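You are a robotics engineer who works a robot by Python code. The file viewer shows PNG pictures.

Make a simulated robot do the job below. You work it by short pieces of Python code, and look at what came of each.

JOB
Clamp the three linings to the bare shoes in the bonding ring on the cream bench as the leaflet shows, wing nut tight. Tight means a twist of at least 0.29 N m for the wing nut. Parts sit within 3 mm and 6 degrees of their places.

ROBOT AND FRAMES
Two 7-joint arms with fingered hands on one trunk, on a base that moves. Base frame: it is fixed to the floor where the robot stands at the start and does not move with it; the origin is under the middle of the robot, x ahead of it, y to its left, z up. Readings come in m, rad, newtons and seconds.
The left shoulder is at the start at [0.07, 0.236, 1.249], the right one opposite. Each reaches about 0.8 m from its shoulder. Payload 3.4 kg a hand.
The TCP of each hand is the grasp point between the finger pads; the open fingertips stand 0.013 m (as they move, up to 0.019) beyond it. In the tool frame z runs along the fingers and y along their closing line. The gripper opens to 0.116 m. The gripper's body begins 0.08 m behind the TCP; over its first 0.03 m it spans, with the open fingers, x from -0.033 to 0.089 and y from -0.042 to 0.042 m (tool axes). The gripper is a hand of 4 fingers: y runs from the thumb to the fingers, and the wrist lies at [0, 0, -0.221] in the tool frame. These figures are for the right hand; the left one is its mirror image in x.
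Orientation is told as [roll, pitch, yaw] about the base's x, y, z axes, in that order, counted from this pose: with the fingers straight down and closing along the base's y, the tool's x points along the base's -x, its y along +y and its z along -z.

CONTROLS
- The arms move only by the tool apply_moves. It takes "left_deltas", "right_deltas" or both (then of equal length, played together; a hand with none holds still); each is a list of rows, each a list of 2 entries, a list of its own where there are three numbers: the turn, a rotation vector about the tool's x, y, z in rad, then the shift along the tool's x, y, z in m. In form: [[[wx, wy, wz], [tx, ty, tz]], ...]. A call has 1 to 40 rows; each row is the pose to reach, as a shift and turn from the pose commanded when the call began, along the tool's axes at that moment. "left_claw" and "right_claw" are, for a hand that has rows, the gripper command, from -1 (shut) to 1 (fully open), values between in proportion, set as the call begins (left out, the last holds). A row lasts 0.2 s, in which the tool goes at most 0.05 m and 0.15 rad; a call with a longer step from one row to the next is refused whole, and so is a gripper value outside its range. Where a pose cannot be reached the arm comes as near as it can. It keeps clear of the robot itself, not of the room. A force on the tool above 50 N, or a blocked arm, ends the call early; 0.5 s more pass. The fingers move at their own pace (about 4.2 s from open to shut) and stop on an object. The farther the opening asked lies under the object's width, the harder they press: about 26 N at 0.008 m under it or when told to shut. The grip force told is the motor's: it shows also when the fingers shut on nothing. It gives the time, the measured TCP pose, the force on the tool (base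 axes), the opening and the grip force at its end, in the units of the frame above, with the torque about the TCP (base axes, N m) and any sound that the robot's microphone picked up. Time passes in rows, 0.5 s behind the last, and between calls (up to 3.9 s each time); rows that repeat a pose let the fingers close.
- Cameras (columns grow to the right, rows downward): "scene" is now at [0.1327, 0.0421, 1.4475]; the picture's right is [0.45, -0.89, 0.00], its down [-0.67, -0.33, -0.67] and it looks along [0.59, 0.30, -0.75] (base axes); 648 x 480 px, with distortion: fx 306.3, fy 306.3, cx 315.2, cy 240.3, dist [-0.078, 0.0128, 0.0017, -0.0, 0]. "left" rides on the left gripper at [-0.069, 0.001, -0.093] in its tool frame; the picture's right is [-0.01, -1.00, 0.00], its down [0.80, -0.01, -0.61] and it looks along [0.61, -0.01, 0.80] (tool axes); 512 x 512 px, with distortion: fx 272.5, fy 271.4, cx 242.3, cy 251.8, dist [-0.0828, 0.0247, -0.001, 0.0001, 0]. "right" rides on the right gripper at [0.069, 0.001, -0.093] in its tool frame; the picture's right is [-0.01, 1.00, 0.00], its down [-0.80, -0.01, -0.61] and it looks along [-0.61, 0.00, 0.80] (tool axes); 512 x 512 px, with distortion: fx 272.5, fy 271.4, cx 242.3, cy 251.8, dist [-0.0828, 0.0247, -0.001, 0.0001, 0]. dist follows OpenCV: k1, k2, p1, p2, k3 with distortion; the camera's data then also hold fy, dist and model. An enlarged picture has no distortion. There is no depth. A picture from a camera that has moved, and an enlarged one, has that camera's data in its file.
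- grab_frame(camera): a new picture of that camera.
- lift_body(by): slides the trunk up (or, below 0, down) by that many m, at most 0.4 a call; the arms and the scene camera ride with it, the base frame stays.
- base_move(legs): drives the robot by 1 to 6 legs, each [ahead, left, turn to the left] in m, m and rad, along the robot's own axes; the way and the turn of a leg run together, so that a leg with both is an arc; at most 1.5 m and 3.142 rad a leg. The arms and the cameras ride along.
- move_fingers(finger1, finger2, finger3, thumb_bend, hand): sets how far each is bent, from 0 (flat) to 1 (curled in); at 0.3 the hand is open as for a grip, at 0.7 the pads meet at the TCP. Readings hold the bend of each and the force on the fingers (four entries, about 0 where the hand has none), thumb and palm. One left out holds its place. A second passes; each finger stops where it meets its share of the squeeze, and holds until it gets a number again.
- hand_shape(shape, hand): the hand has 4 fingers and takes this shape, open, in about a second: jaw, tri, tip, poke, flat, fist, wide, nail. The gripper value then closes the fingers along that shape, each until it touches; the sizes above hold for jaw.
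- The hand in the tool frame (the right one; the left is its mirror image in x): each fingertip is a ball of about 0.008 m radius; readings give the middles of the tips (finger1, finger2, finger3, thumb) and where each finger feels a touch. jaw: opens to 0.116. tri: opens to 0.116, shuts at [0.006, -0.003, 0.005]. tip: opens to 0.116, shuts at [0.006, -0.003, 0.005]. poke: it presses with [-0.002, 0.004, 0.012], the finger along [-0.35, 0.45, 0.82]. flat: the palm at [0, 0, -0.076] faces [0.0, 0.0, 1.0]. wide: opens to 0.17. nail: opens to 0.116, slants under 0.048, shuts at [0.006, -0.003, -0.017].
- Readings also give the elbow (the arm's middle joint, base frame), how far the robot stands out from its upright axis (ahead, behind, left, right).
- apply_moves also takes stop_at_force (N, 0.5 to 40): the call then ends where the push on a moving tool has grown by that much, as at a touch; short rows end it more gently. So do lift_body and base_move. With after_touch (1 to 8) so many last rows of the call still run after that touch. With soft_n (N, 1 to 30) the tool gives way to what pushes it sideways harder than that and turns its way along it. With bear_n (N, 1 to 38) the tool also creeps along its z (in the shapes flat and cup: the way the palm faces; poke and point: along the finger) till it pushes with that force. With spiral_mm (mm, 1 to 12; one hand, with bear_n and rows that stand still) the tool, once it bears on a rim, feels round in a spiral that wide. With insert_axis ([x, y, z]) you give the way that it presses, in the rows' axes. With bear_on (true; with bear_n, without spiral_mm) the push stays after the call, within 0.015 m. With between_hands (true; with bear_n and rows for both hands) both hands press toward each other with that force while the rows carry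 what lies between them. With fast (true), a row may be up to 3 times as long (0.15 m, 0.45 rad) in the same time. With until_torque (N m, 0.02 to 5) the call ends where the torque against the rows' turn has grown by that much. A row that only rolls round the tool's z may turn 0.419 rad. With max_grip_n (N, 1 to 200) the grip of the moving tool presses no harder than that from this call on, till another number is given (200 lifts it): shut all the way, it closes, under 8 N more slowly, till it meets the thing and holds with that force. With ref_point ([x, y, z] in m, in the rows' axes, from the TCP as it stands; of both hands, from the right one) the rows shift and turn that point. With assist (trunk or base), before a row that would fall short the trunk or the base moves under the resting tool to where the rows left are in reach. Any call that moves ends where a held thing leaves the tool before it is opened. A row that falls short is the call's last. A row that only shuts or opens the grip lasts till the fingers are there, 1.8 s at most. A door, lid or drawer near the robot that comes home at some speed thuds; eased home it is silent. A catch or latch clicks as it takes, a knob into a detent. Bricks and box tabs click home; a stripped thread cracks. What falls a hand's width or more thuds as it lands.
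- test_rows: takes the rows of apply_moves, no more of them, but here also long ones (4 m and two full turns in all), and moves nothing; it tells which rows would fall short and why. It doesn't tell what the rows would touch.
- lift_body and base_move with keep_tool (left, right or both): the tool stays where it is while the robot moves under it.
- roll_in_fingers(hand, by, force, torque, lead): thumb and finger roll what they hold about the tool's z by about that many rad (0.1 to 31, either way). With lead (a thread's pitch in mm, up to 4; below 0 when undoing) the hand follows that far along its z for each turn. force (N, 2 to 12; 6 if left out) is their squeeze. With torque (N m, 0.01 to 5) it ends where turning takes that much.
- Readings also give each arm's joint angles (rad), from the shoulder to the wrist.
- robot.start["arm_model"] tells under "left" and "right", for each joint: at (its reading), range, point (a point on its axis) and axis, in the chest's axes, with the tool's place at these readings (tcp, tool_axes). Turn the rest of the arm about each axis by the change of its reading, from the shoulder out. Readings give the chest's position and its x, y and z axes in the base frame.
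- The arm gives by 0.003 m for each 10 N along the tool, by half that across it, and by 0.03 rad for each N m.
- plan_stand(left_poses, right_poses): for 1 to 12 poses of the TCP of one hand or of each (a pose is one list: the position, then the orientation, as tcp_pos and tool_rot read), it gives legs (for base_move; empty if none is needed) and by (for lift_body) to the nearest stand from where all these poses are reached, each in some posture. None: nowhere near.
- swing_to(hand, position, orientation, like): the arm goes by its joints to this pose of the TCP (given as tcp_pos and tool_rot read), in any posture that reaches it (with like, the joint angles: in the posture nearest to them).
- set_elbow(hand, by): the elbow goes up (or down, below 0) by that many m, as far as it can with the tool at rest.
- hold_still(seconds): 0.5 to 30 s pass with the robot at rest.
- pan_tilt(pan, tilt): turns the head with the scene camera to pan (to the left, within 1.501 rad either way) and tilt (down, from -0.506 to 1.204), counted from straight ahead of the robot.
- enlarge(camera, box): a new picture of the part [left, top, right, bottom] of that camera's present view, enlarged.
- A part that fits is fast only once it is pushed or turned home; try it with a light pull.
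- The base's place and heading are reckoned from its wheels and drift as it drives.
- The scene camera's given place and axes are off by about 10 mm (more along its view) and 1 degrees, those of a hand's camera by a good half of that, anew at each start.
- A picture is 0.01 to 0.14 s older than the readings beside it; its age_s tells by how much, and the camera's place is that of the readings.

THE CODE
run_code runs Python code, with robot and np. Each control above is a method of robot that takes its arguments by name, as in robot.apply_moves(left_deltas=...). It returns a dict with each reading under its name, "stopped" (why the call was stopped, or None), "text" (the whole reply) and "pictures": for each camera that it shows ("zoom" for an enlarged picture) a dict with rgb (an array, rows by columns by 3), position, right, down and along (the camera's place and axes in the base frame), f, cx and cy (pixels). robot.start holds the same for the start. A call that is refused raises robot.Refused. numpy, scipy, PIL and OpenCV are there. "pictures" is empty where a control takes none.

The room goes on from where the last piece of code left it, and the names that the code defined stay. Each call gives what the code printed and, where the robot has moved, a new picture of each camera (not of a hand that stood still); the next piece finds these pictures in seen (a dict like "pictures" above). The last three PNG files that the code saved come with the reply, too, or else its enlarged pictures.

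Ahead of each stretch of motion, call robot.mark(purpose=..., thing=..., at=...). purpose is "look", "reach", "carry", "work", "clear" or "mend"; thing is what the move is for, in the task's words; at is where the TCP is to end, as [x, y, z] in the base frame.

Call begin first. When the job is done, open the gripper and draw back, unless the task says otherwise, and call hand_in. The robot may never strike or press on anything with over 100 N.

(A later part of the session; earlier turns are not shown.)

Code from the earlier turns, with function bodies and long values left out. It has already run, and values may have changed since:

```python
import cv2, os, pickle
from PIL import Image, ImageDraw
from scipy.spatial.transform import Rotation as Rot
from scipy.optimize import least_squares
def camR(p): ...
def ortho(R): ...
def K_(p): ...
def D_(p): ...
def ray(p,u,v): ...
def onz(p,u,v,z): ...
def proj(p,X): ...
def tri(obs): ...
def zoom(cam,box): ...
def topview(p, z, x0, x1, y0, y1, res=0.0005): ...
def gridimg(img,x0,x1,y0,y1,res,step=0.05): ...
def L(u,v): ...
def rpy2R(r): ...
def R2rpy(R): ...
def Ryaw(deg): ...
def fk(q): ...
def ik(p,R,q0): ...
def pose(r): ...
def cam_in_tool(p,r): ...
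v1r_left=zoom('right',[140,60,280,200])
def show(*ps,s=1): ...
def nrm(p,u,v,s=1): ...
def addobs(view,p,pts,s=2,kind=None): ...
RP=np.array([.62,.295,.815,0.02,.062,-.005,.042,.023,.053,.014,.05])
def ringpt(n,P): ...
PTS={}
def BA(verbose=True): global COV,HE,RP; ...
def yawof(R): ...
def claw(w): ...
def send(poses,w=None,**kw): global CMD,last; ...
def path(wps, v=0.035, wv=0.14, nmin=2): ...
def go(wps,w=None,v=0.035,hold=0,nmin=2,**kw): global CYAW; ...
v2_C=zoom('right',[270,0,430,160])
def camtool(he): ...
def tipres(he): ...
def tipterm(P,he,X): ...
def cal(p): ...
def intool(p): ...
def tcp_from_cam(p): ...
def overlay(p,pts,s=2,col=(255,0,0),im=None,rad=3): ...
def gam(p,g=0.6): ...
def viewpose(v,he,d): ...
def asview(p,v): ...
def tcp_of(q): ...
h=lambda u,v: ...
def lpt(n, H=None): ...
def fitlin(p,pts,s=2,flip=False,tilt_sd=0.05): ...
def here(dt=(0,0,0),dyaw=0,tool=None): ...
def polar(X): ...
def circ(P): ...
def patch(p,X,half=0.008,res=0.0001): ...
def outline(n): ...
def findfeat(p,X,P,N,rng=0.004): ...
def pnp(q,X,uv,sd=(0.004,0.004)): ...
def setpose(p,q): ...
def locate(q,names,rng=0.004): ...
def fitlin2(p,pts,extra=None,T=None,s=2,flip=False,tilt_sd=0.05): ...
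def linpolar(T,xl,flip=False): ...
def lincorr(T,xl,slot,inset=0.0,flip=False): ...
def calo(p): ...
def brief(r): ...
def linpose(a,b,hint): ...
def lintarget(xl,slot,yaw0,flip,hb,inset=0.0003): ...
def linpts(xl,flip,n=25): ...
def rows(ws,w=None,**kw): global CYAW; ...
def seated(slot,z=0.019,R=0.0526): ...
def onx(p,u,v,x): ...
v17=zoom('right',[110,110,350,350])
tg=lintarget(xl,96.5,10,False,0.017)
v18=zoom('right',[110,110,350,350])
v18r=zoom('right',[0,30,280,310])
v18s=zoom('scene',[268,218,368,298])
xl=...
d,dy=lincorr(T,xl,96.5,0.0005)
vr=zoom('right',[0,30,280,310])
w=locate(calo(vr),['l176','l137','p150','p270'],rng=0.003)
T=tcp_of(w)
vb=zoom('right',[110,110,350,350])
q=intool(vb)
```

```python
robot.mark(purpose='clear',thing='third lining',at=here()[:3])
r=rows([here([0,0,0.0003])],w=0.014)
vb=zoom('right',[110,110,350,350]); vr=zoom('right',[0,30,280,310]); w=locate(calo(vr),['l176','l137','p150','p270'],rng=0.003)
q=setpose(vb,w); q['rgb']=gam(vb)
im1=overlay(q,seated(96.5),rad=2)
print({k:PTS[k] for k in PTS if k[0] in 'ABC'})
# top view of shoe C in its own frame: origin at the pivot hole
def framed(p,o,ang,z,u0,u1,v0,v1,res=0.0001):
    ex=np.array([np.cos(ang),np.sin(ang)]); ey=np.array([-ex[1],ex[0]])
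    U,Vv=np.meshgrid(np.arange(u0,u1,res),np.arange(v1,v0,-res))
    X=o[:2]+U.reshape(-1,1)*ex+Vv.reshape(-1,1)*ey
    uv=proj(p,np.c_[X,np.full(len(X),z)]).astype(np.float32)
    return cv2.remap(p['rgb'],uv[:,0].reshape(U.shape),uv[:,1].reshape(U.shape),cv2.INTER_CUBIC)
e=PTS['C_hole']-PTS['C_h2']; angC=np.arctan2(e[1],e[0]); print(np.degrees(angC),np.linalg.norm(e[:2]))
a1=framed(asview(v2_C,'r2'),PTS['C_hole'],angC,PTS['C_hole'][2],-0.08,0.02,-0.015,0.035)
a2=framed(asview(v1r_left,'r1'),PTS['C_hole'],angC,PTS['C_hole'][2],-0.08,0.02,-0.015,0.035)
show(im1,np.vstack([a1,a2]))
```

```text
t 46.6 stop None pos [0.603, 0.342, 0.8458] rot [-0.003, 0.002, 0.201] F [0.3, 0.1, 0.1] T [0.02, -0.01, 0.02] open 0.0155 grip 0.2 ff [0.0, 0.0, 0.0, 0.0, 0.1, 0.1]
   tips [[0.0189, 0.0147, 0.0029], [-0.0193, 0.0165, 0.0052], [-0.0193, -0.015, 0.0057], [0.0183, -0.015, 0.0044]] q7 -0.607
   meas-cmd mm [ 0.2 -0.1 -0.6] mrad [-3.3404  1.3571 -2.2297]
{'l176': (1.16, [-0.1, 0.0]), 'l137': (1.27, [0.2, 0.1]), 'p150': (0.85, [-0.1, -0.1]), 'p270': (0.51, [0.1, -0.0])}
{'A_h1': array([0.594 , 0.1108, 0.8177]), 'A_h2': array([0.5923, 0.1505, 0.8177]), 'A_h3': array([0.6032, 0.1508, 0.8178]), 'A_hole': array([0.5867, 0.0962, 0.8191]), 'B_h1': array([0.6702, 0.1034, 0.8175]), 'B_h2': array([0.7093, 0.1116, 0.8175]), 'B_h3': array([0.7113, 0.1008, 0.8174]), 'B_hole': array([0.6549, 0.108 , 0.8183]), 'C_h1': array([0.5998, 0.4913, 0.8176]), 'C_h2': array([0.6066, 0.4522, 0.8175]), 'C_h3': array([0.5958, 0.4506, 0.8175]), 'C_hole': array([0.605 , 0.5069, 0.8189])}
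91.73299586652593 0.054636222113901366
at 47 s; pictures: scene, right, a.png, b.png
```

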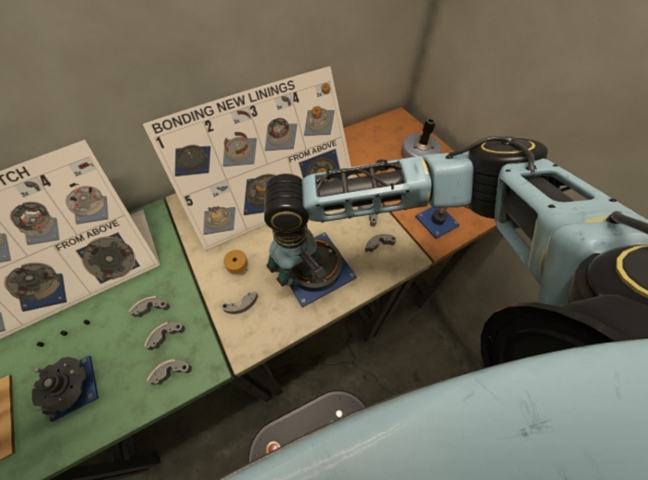

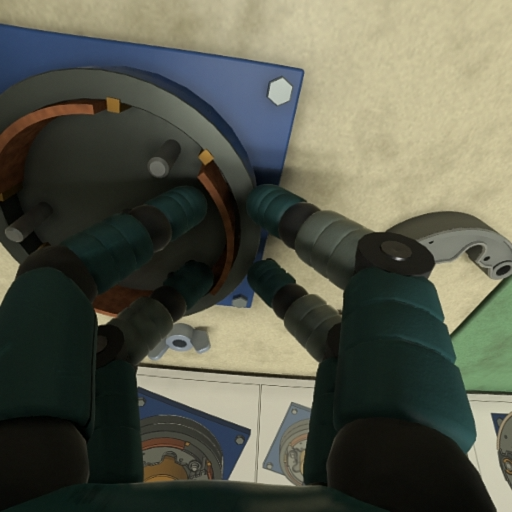

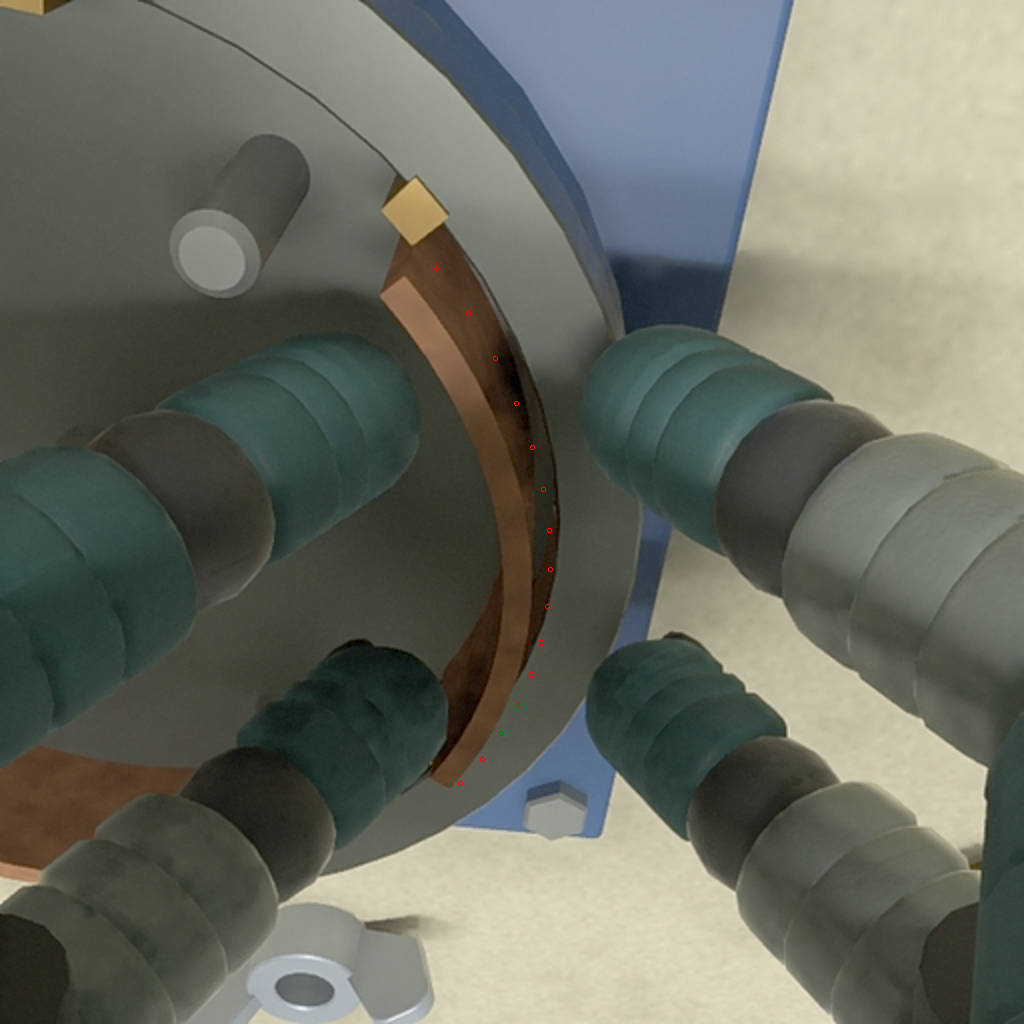

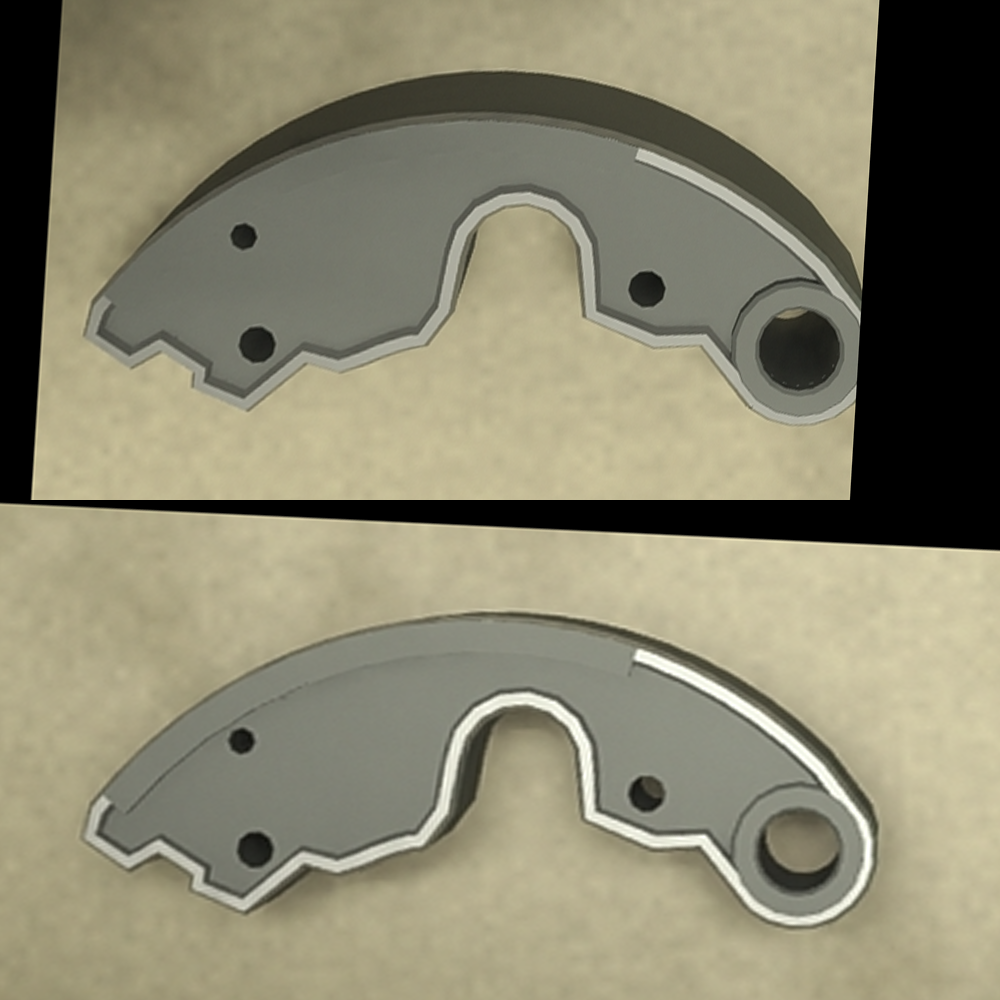

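```python
q=setpose(vb,w)
print(polar([onz(q,*h(*uv),RP[2]+0.019) for uv in [(404,275),(380,295),(533,560),(449,787),(431,777)]]))
T=tcp_of(w); print(polar(T[0]),yawof(T[1]))
show(gam(zoom('scene',[280,245,334,285])),gam(zoom('right',[165,120,251,206])),s=2)
```

```text
[[ 50.0216 134.2339  19.    ]
 [ 47.1661 134.1161  19.    ]
 [ 50.8135  97.817   19.    ]
 [ 51.8546  58.6341  19.    ]
 [ 49.2172  58.6682  19.    ]]
[[48.4268 96.2874 24.8815]] 11.576586983916226
at 47 s; pictures: a.png, b.png
```

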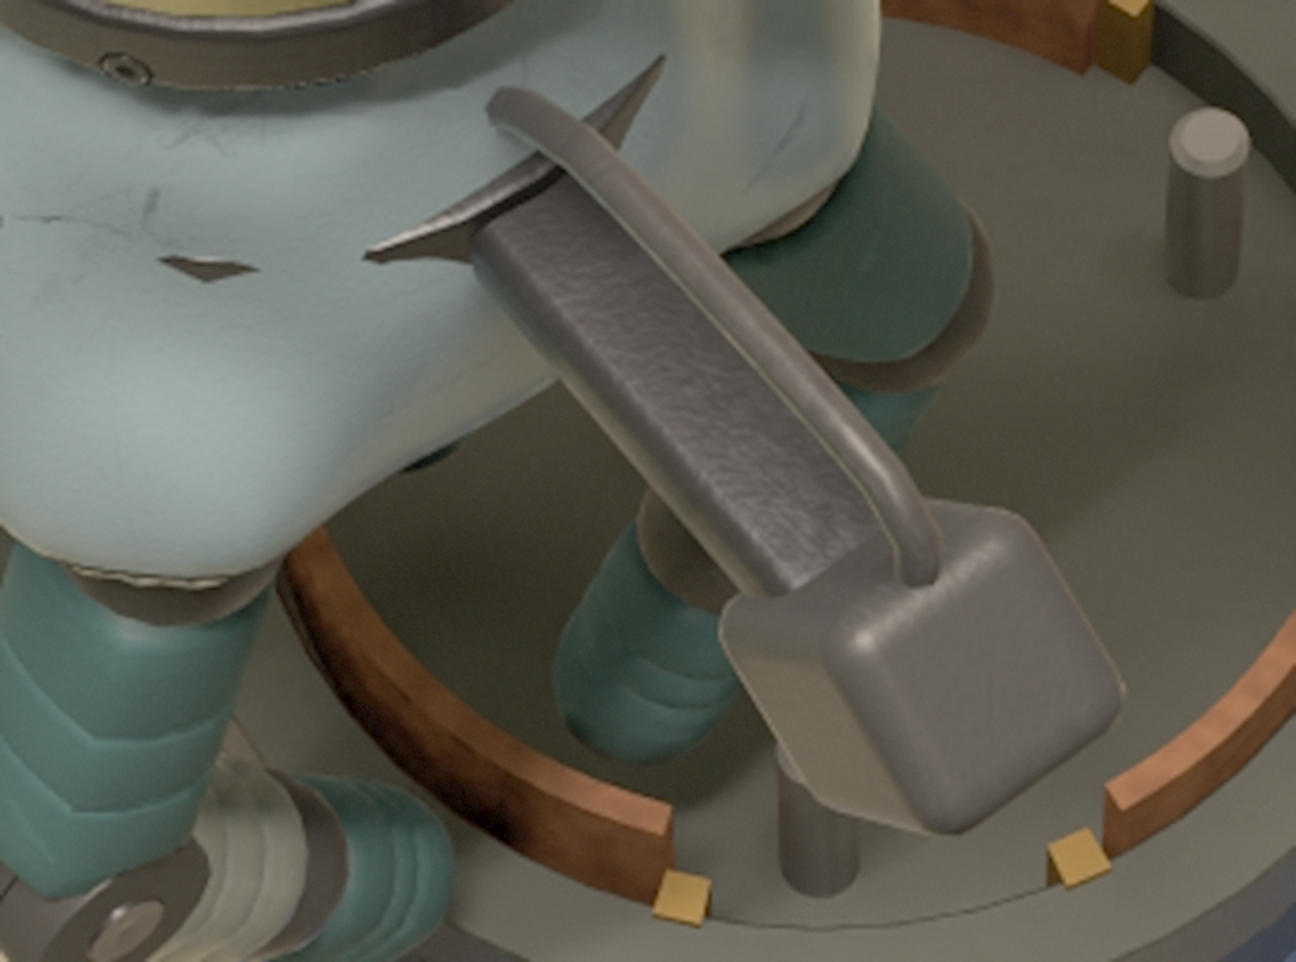

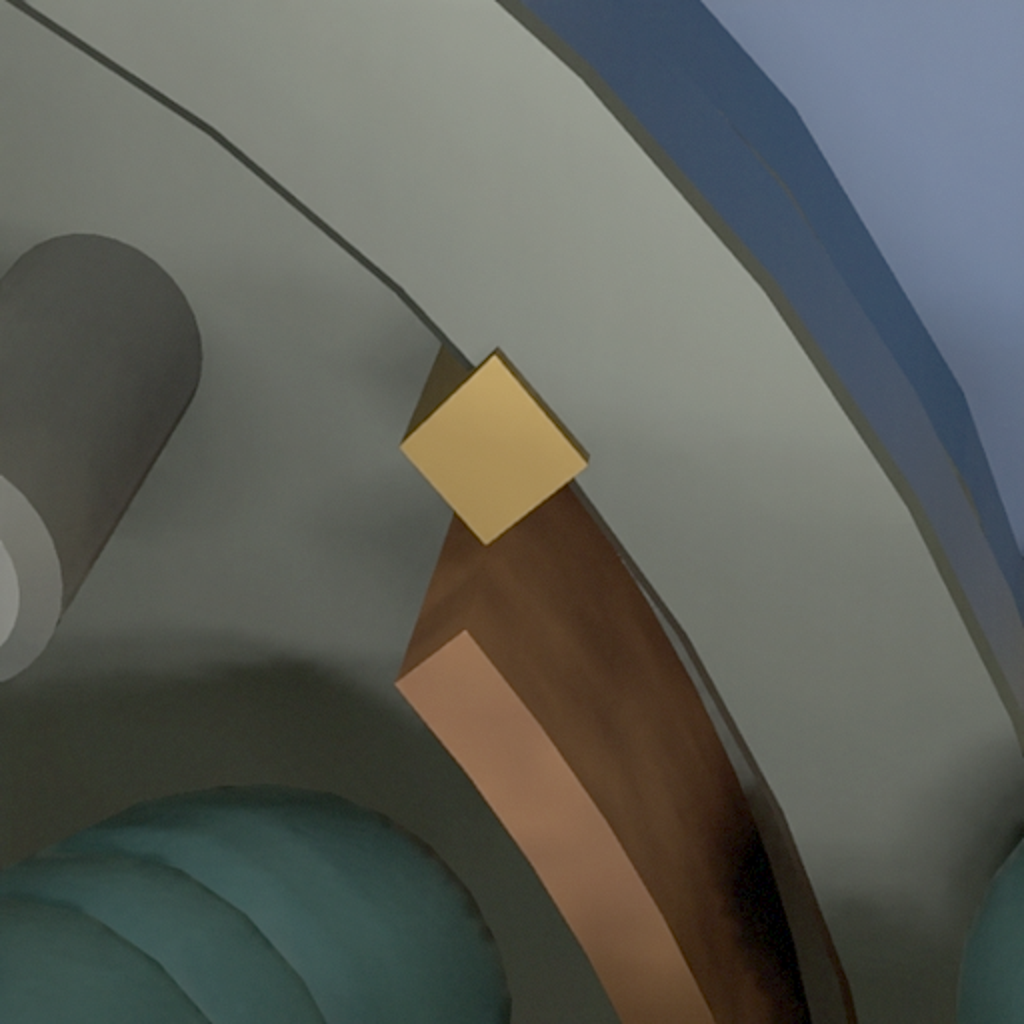

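```python
u=np.array([np.cos(np.radians(99.5)),np.sin(np.radians(99.5)),0])
robot.mark(purpose='work',thing='press third lining against the ring wall',at=here(u*0.0095+[0,0,-0.0105])[:3])
r=rows([here(u*a+[0,0,-z],-1.0*min(1,z/0.005)) for a,z in [(0.0012,0),(0.0028,0.001),(0.004,0.0045),(0.0043,0.008),(0.005,0.0105),(0.0065,0.0105),(0.008,0.0105),(0.009,0.0105),(0.0098,0.0105),(0.0105,0.0105)]],w=0.022,stop_at_force=3)
vb=zoom('right',[110,110,350,350]); vr=zoom('right',[0,30,280,310]); w=locate(calo(vr),['l176','l137','p150'],rng=0.003)
q=setpose(vb,w); q['rgb']=gam(vb); T=tcp_of(w); print(polar(T[0]),yawof(T[1]))
show(overlay(q,seated(96.5),rad=2),gam(zoom('scene',[280,245,334,285])))
```

```text
t 49.0 stop None pos [0.5996, 0.3534, 0.8346] rot [-0.006, 0.004, 0.19] F [-1.0, 0.1, -0.2] T [-0.02, -0.04, 0.01] open 0.0235 grip 0.1 ff [0.0, 0.0, 0.6, 0.0, 0.3, 0.0]
   tips [[0.0192, 0.0188, 0.0042], [-0.0199, 0.0191, 0.0039], [-0.0191, -0.0194, 0.0051], [0.0179, -0.0187, 0.0046]] q7 -0.585
    {'right_touch': [None, None, [-0.0223, -0.0137, 0.0049], None]}
   meas-cmd mm [-1.467  0.944 -1.3  ] mrad [-6.6415  2.8089  4.2326]
{'l176': (1.07, [-0.1, 0.1]), 'l137': (1.01, [0.0, 0.3]), 'p150': (0.69, [0.1, -0.4])}
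[[58.0519 96.8826 14.4278]] 11.051175665791837
at 49 s; pictures: scene, right, a.png, b.png
```

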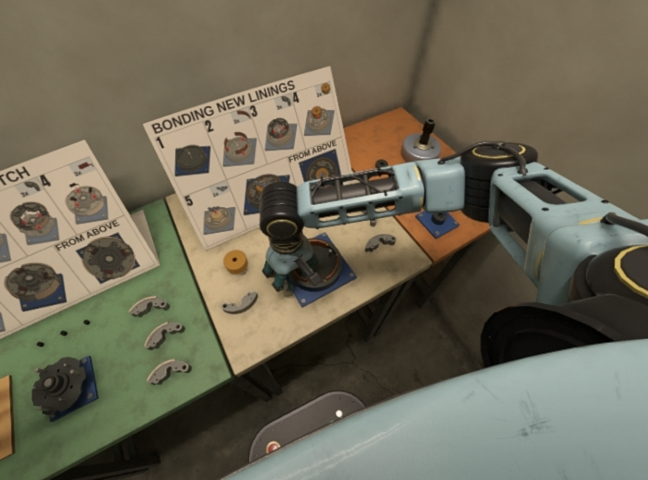

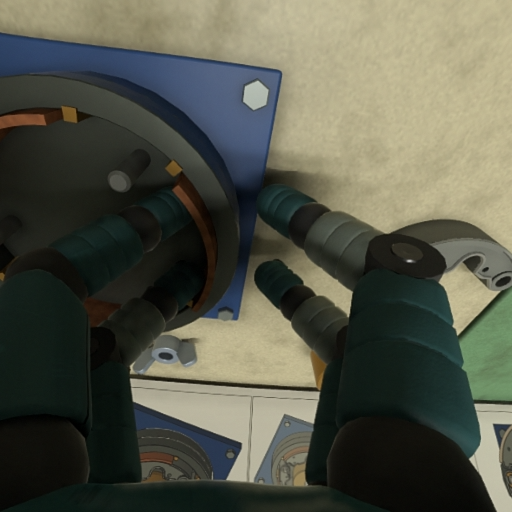

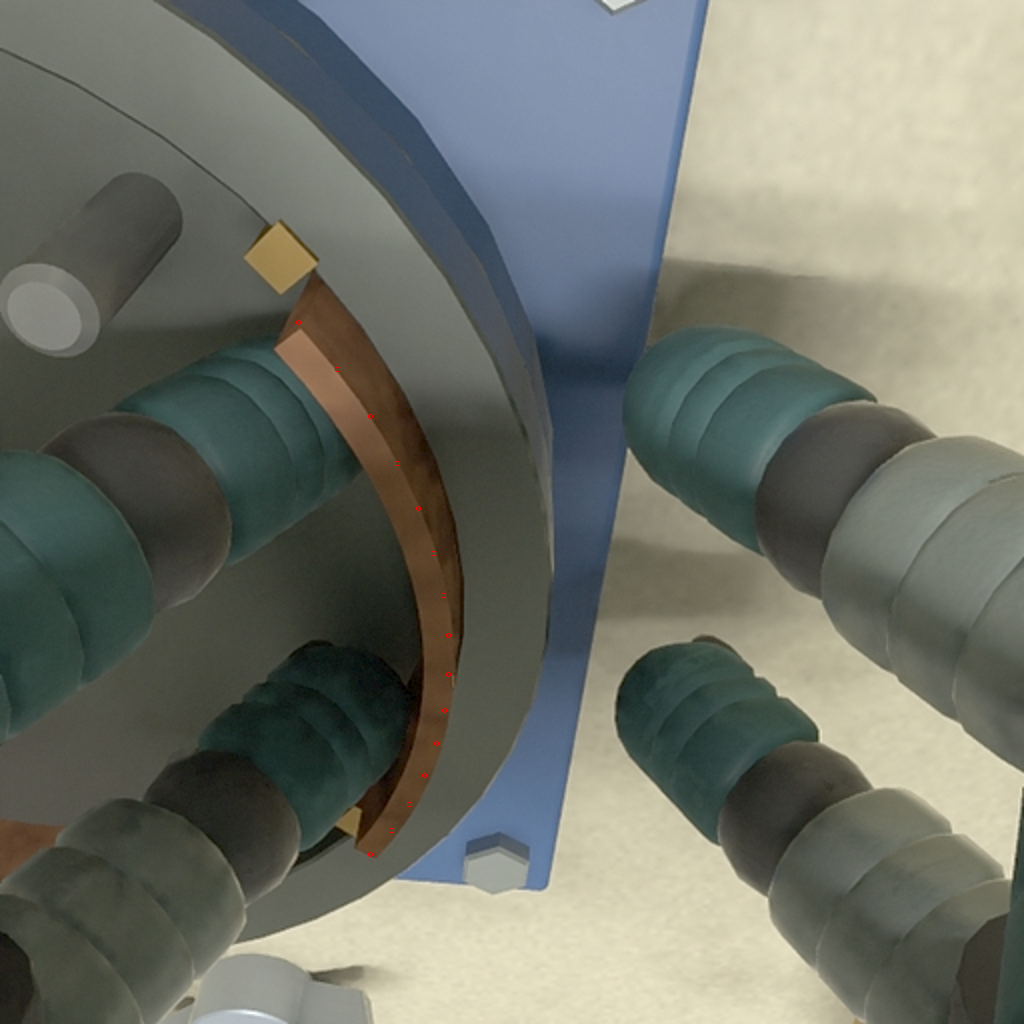

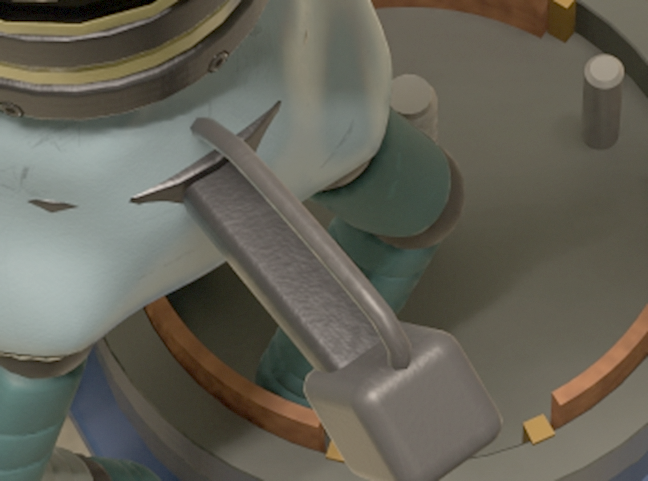

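```python
SHP=np.array([(83,335),(92,303),(140,252),(200,205),(300,150),(400,121),(490,114),(600,130),(700,172),(800,240),(850,293),(872,325),(877,355),(858,402),(800,427),(750,408),(705,347),(655,348),(585,317),(578,255),(555,215),(522,205),(485,218),(462,255),(450,310),(425,345),(338,372),(305,362),(247,410),(192,385),(193,370),(163,352),(130,368)],float)
SHO=np.c_[(SHP[:,0]-800)/1e4,(350-SHP[:,1])/1e4]
SH=0.0193
# shoe model in tool-like axes (x=u, y=-v, z down), origin at the nominal grasp point on its top
def sm(u,v,z=0): return np.array([u+0.031,-(v-0.009),z])
SF=dict(hole=(sm(0,0,0),0.0041),h1=(sm(-.0154,.0057,.0013),0.0018),h2=(sm(-.0546,0,.0013),0.0018),h3=(sm(-.056,.0109,.0013),0.0013))
SOUT=np.array([sm(a,b) for a,b in SHO])
def dens(P,step=0.0015):
    o=[]
    for a,b in zip(P,np.roll(P,-1,0)):
        n=max(1,int(np.linalg.norm(b-a)/step)); o+=[a+(b-a)*k/n for k in range(n)]
    return np.array(o)
def shoegrasp(k):
    e=PTS[k+'_hole']-PTS[k+'_h2']; a=np.arctan2(e[1],e[0]); uu=np.array([np.cos(a),np.sin(a)]); vv=np.array([-uu[1],uu[0]])
    return PTS[k+'_hole'][:2]-0.031*uu+0.009*vv,(np.degrees(a))%360-180
print([shoegrasp(k) for k in 'ABC'])
g,ya=shoegrasp('A')
robot.mark(purpose='reach',thing='first shoe',at=[g[0],g[1],0.819])
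a=here(-u*0.002)
r=go([[a[0],a[1],0.87,a[3]],[0.60,0.335,0.905,15],[0.60,0.16,0.89,ya-8],[g[0],g[1],0.853,ya]],w=0.04,v=0.03,hold=1)
v20=zoom('right',[110,80,350,320]); v20s=zoom('scene',[268,218,368,298]); show(gam(v20),gam(v20s),s=2)
```

```text
[(array([0.5988, 0.1261]), np.float64(84.14541679112693)), (array([0.6864, 0.1011]), np.float64(3.760307325391892)), (array([0.5969, 0.4756]), np.float64(-88.26700413347407))]
t 53.1 stop None pos [0.6009, 0.1262, 0.853] rot [-0.001, 0.002, 1.466] F [0.8, 0.3, 0.5] T [0.03, 0.03, -0.03] open 0.0412 grip 0.1 ff [0.0, 0.0, 0.0, 0.0, 0.1, 0.0]
   tips [[0.0199, 0.0279, 0.0038], [-0.0194, 0.0278, 0.0051], [-0.0183, -0.0281, 0.0047], [0.0179, -0.0273, 0.004]] q7 -2.388
   meas-cmd mm [2.0841 0.0962 0.    ] mrad [-2.0926 -0.788  -2.6136]
at 53 s; pictures: scene, right, a.png, b.png
```

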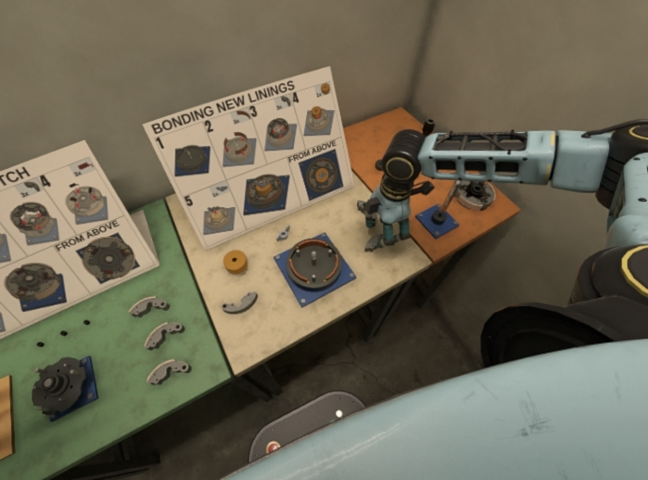

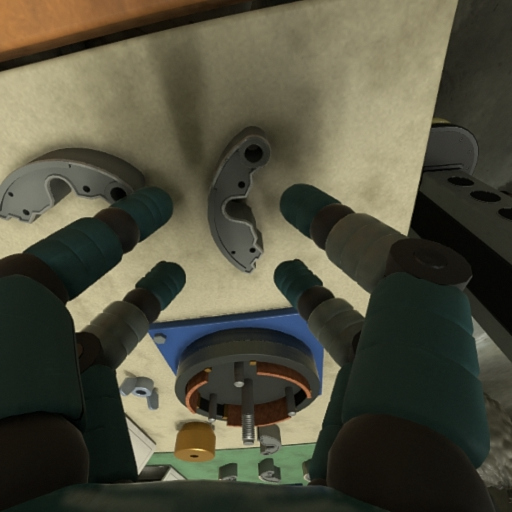

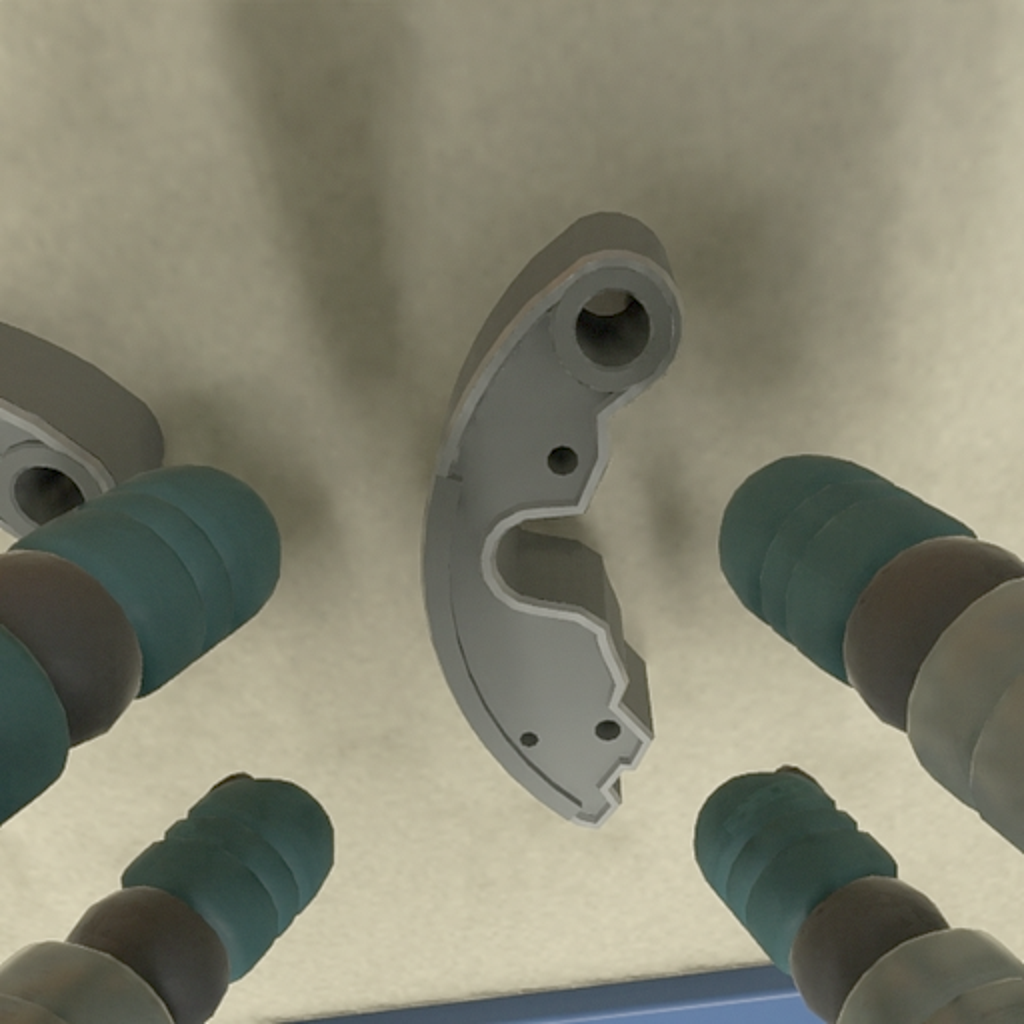

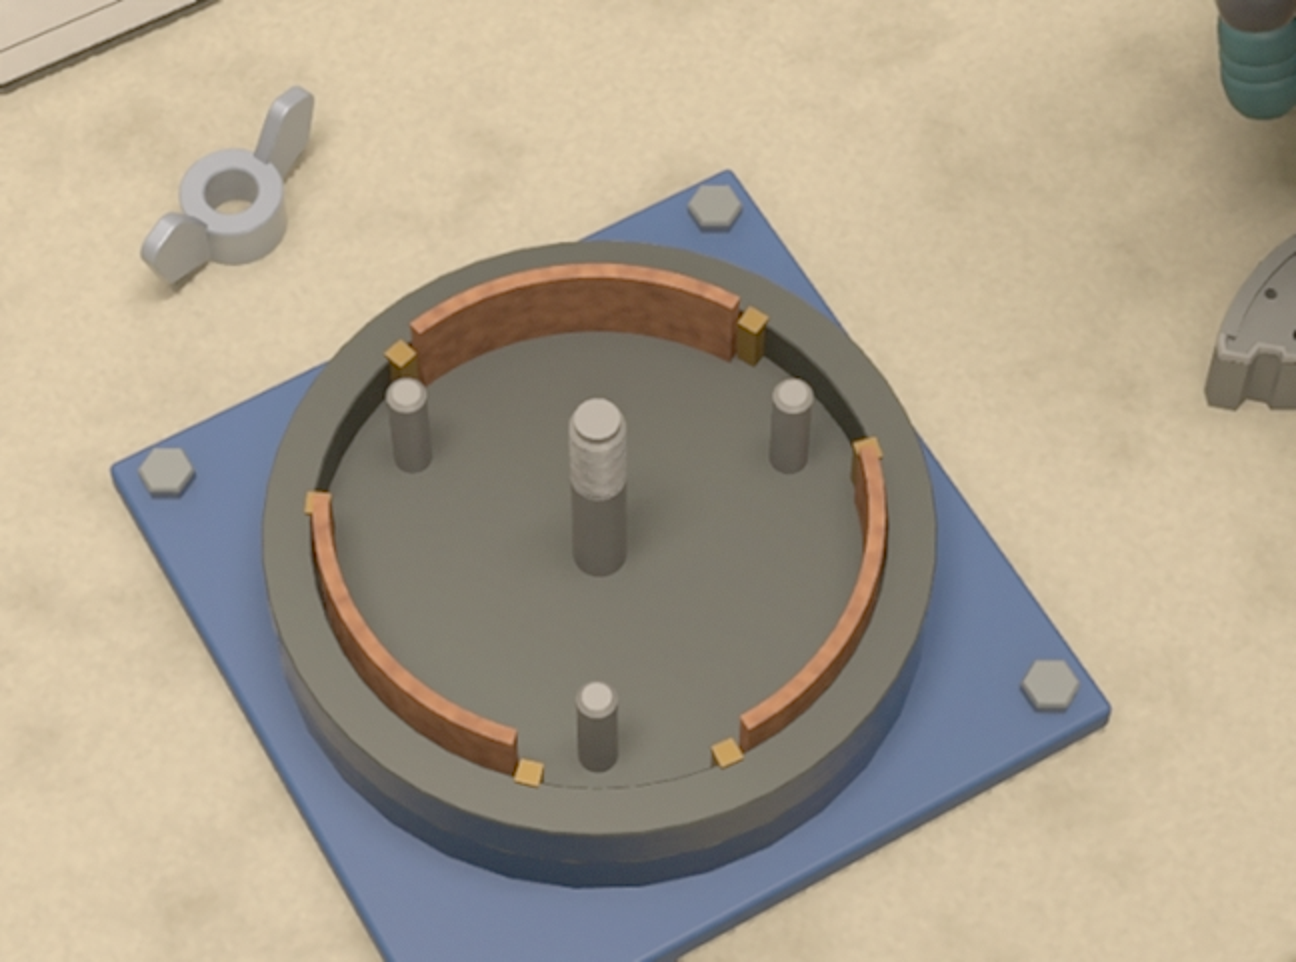

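```python
def xf(x,P): return Rot.from_rotvec(x[3:6]).apply(P)+x[:3]
AN=np.linspace(0,2*np.pi,32,endpoint=False); CN=np.c_[np.cos(AN),np.sin(AN)]
def fitshoe(p,pts,s=2,tilt_sd=0.03,extra=None,x0=None,refine=True):
    q=intool(p); P=np.array([SF[n][0] if n in SF else SV[n] for n in pts]); uv=(np.array(list(pts.values()),float)+.5)/s-.5
    def f(x):
        o=[(proj(q,xf(x,P))-uv).ravel()/0.4,x[3:5]/tilt_sd]
        if extra: o.append(extra(x))
        return np.concatenate(o)
    r=least_squares(f,np.zeros(6) if x0 is None else x0,x_scale=0.001)
    if refine:
        for i,n in enumerate(pts):
            if n in SF: uv[i]=proj(q,findfeat(q,xf(r.x,P[i]),CN*SF[n][1],CN,0.0008)[0])[0]
        r=least_squares(f,r.x,x_scale=0.001)
    print('t mm',r.x[:3]*1e3,'rot deg',np.degrees(r.x[3:6]),'res',np.round(r.fun,1)); return r.x
SV=dict(notch=sm(-.0215,.0033),notchb=sm(-.0215,.0033,SH),tipv=sm(-.0717,.0015),v55=sm(-.0553,-.006),v55b=sm(-.0553,-.006,SH))
def shoepts(x):
    hole=SF['hole'][0]+np.c_[CN*0.004,np.zeros(32)]
    return xf(x,np.vstack([dens(SOUT),hole,dens(SOUT)+[0,0,SH],hole+[0,0,SH]]))
def showshoe(p,x):
    q=intool(p); q['rgb']=gam(p); P=shoepts(x); n=len(P)//2
    return overlay(q,P[n:],rad=1,col=(0,0,255),im=overlay(q,P[:n],rad=1))
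x=fitshoe(v20,dict(hole=(613,328),h1=(562,460),h2=(607,730),h3=(529,739)),tilt_sd=0.004)
im=showshoe(v20,x)
assert np.abs(x[:2]).max()<0.006
a=here(tool=[x[0],x[1],0],dyaw=-np.degrees(x[5]))
r=go([[a[0],a[1],a[2]-0.012,a[3]],[a[0],a[1],a[2]-(x[2]+0.0000),a[3]]],v=0.01,hold=1,w=0.034)
v21=zoom('right',[110,110,350,350]); show(im,Image.fromarray(gam(v21)).resize((1024,1024),Image.BICUBIC))
```

```text
t mm [-1.9757  2.39   33.9763] rot deg [-0.0119 -0.0325 -0.1909] res [ 0.3 -0.3 -0.4  0.5 -0.  -0.2  0.1 -0.1 -0.1 -0.1]
t 54.5 stop None pos [0.596, 0.1294, 0.8187] rot [0.0, 0.001, 1.474] F [0.1, -0.5, 0.8] T [-0.01, 0.0, 0.04] open 0.0342 grip 0.1 ff [0.0, 0.1, 0.1, 0.0, 0.0, 0.0]
   tips [[0.0185, 0.0249, 0.0051], [-0.0195, 0.0254, 0.0052], [-0.0188, -0.0249, 0.0051], [0.0178, -0.0254, 0.0037]] q7 -2.386
   meas-cmd mm [-0.6399  1.087  -0.3237] mrad [-0.9952  0.0977  2.0529]
at 54 s; pictures: scene, right, a.png, b.png
```

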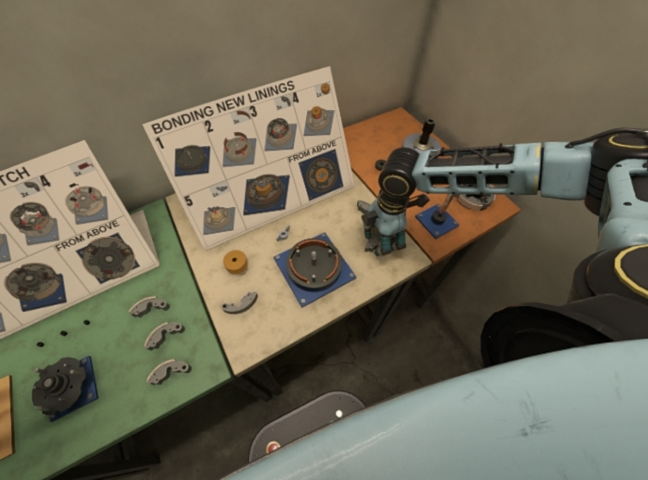

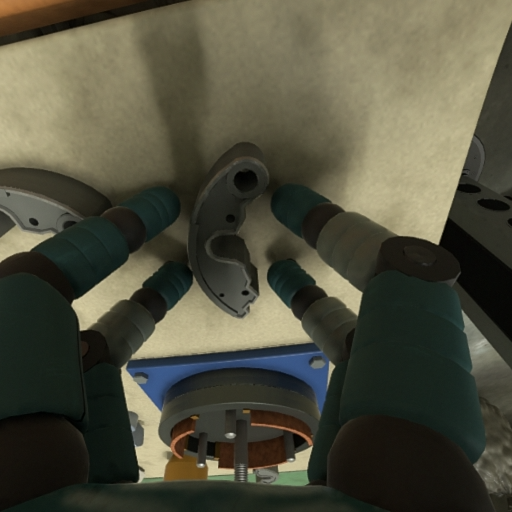

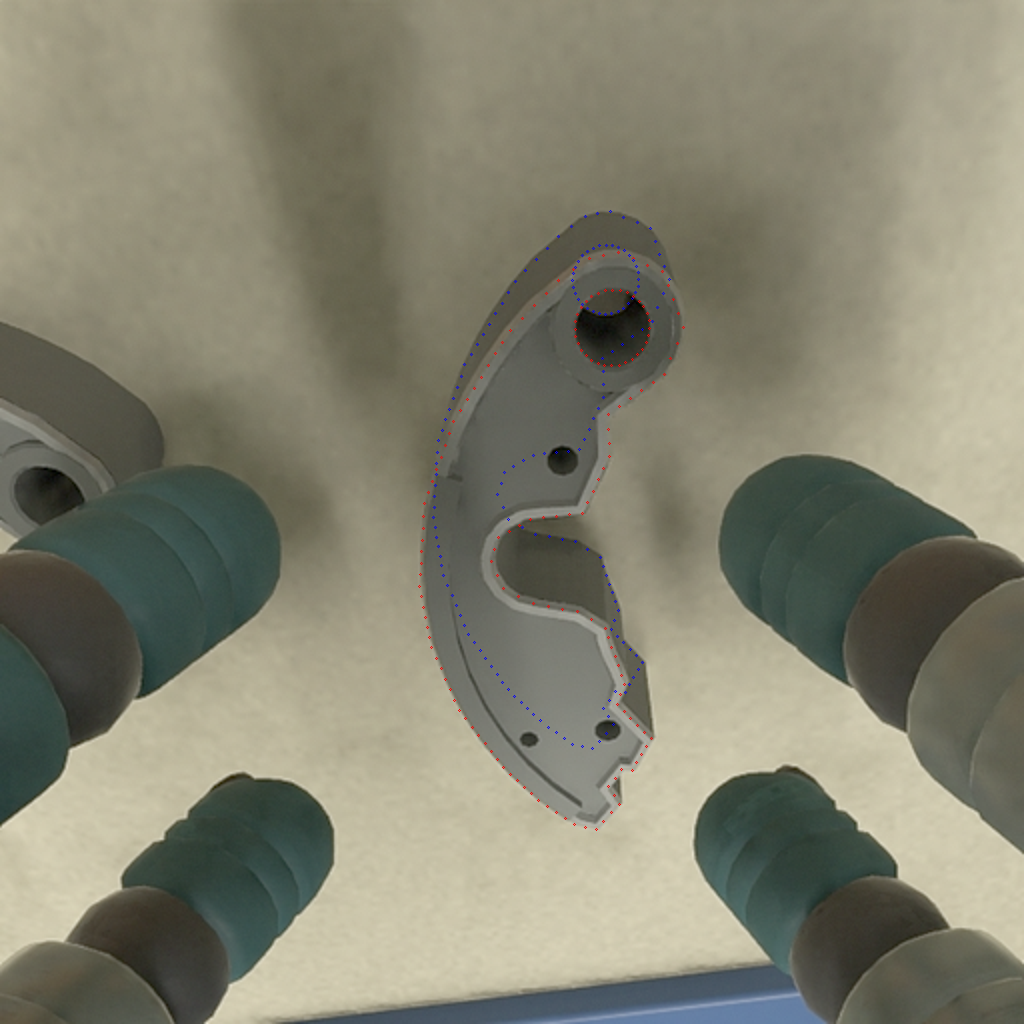

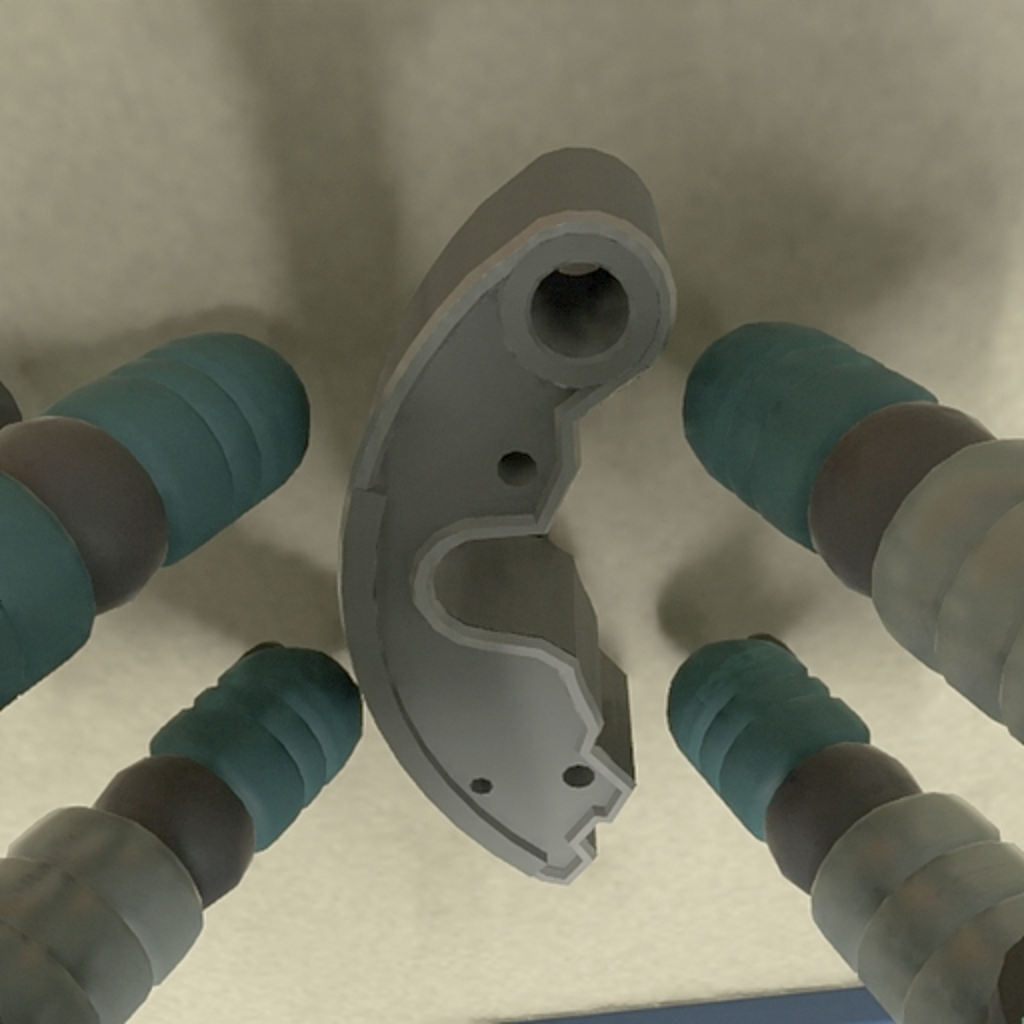

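```python
x=fitshoe(v21,dict(hole=(580,311),h1=(517,469),h2=(578,776),h3=(481,786)),tilt_sd=0.004)
assert np.abs(x[:3]).max()<0.005
r=go([here(tool=[x[0]*0.7,x[1]*0.7,np.clip(x[2],-0.0015,0.0015)])],w=0,hold=4,max_grip_n=10)
v22=zoom('right',[110,110,350,350]); show(gam(v22),s=2)
```

```text
t mm [-0.5022 -2.0124 -1.0304] rot deg [-0.0101 -0.039   0.276 ] res [ 0.4  0.  -0.7  0.1  0.1 -0.1  0.1 -0.  -0.  -0.2]
t 56.6 stop None pos [0.5987, 0.1284, 0.8191] rot [0.0, 0.001, 1.474] F [0.01, 0.02, -0.19] T [0.0, -0.01, -0.03] open 0.0197 grip 10.0 ff [8.1, 9.6, 9.0, 0.0, 8.6, 0.0]
   tips [[0.0191, 0.0158, 0.0043], [-0.0189, 0.018, 0.0045], [-0.0197, -0.0179, 0.0042], [0.0194, -0.0173, 0.0037]] q7 -2.386
    {'right_touch': [[0.0221, 0.012, 0.0038], [-0.02, 0.0112, 0.0044], [-0.0169, -0.0133, 0.0054], [0.0172, -0.012, 0.0037]]}
   meas-cmd mm [ 0.6236 -0.1238 -0.9542] mrad [-0.9952  0.0977  2.0529]
at 57 s; pictures: scene, right, a.png
```

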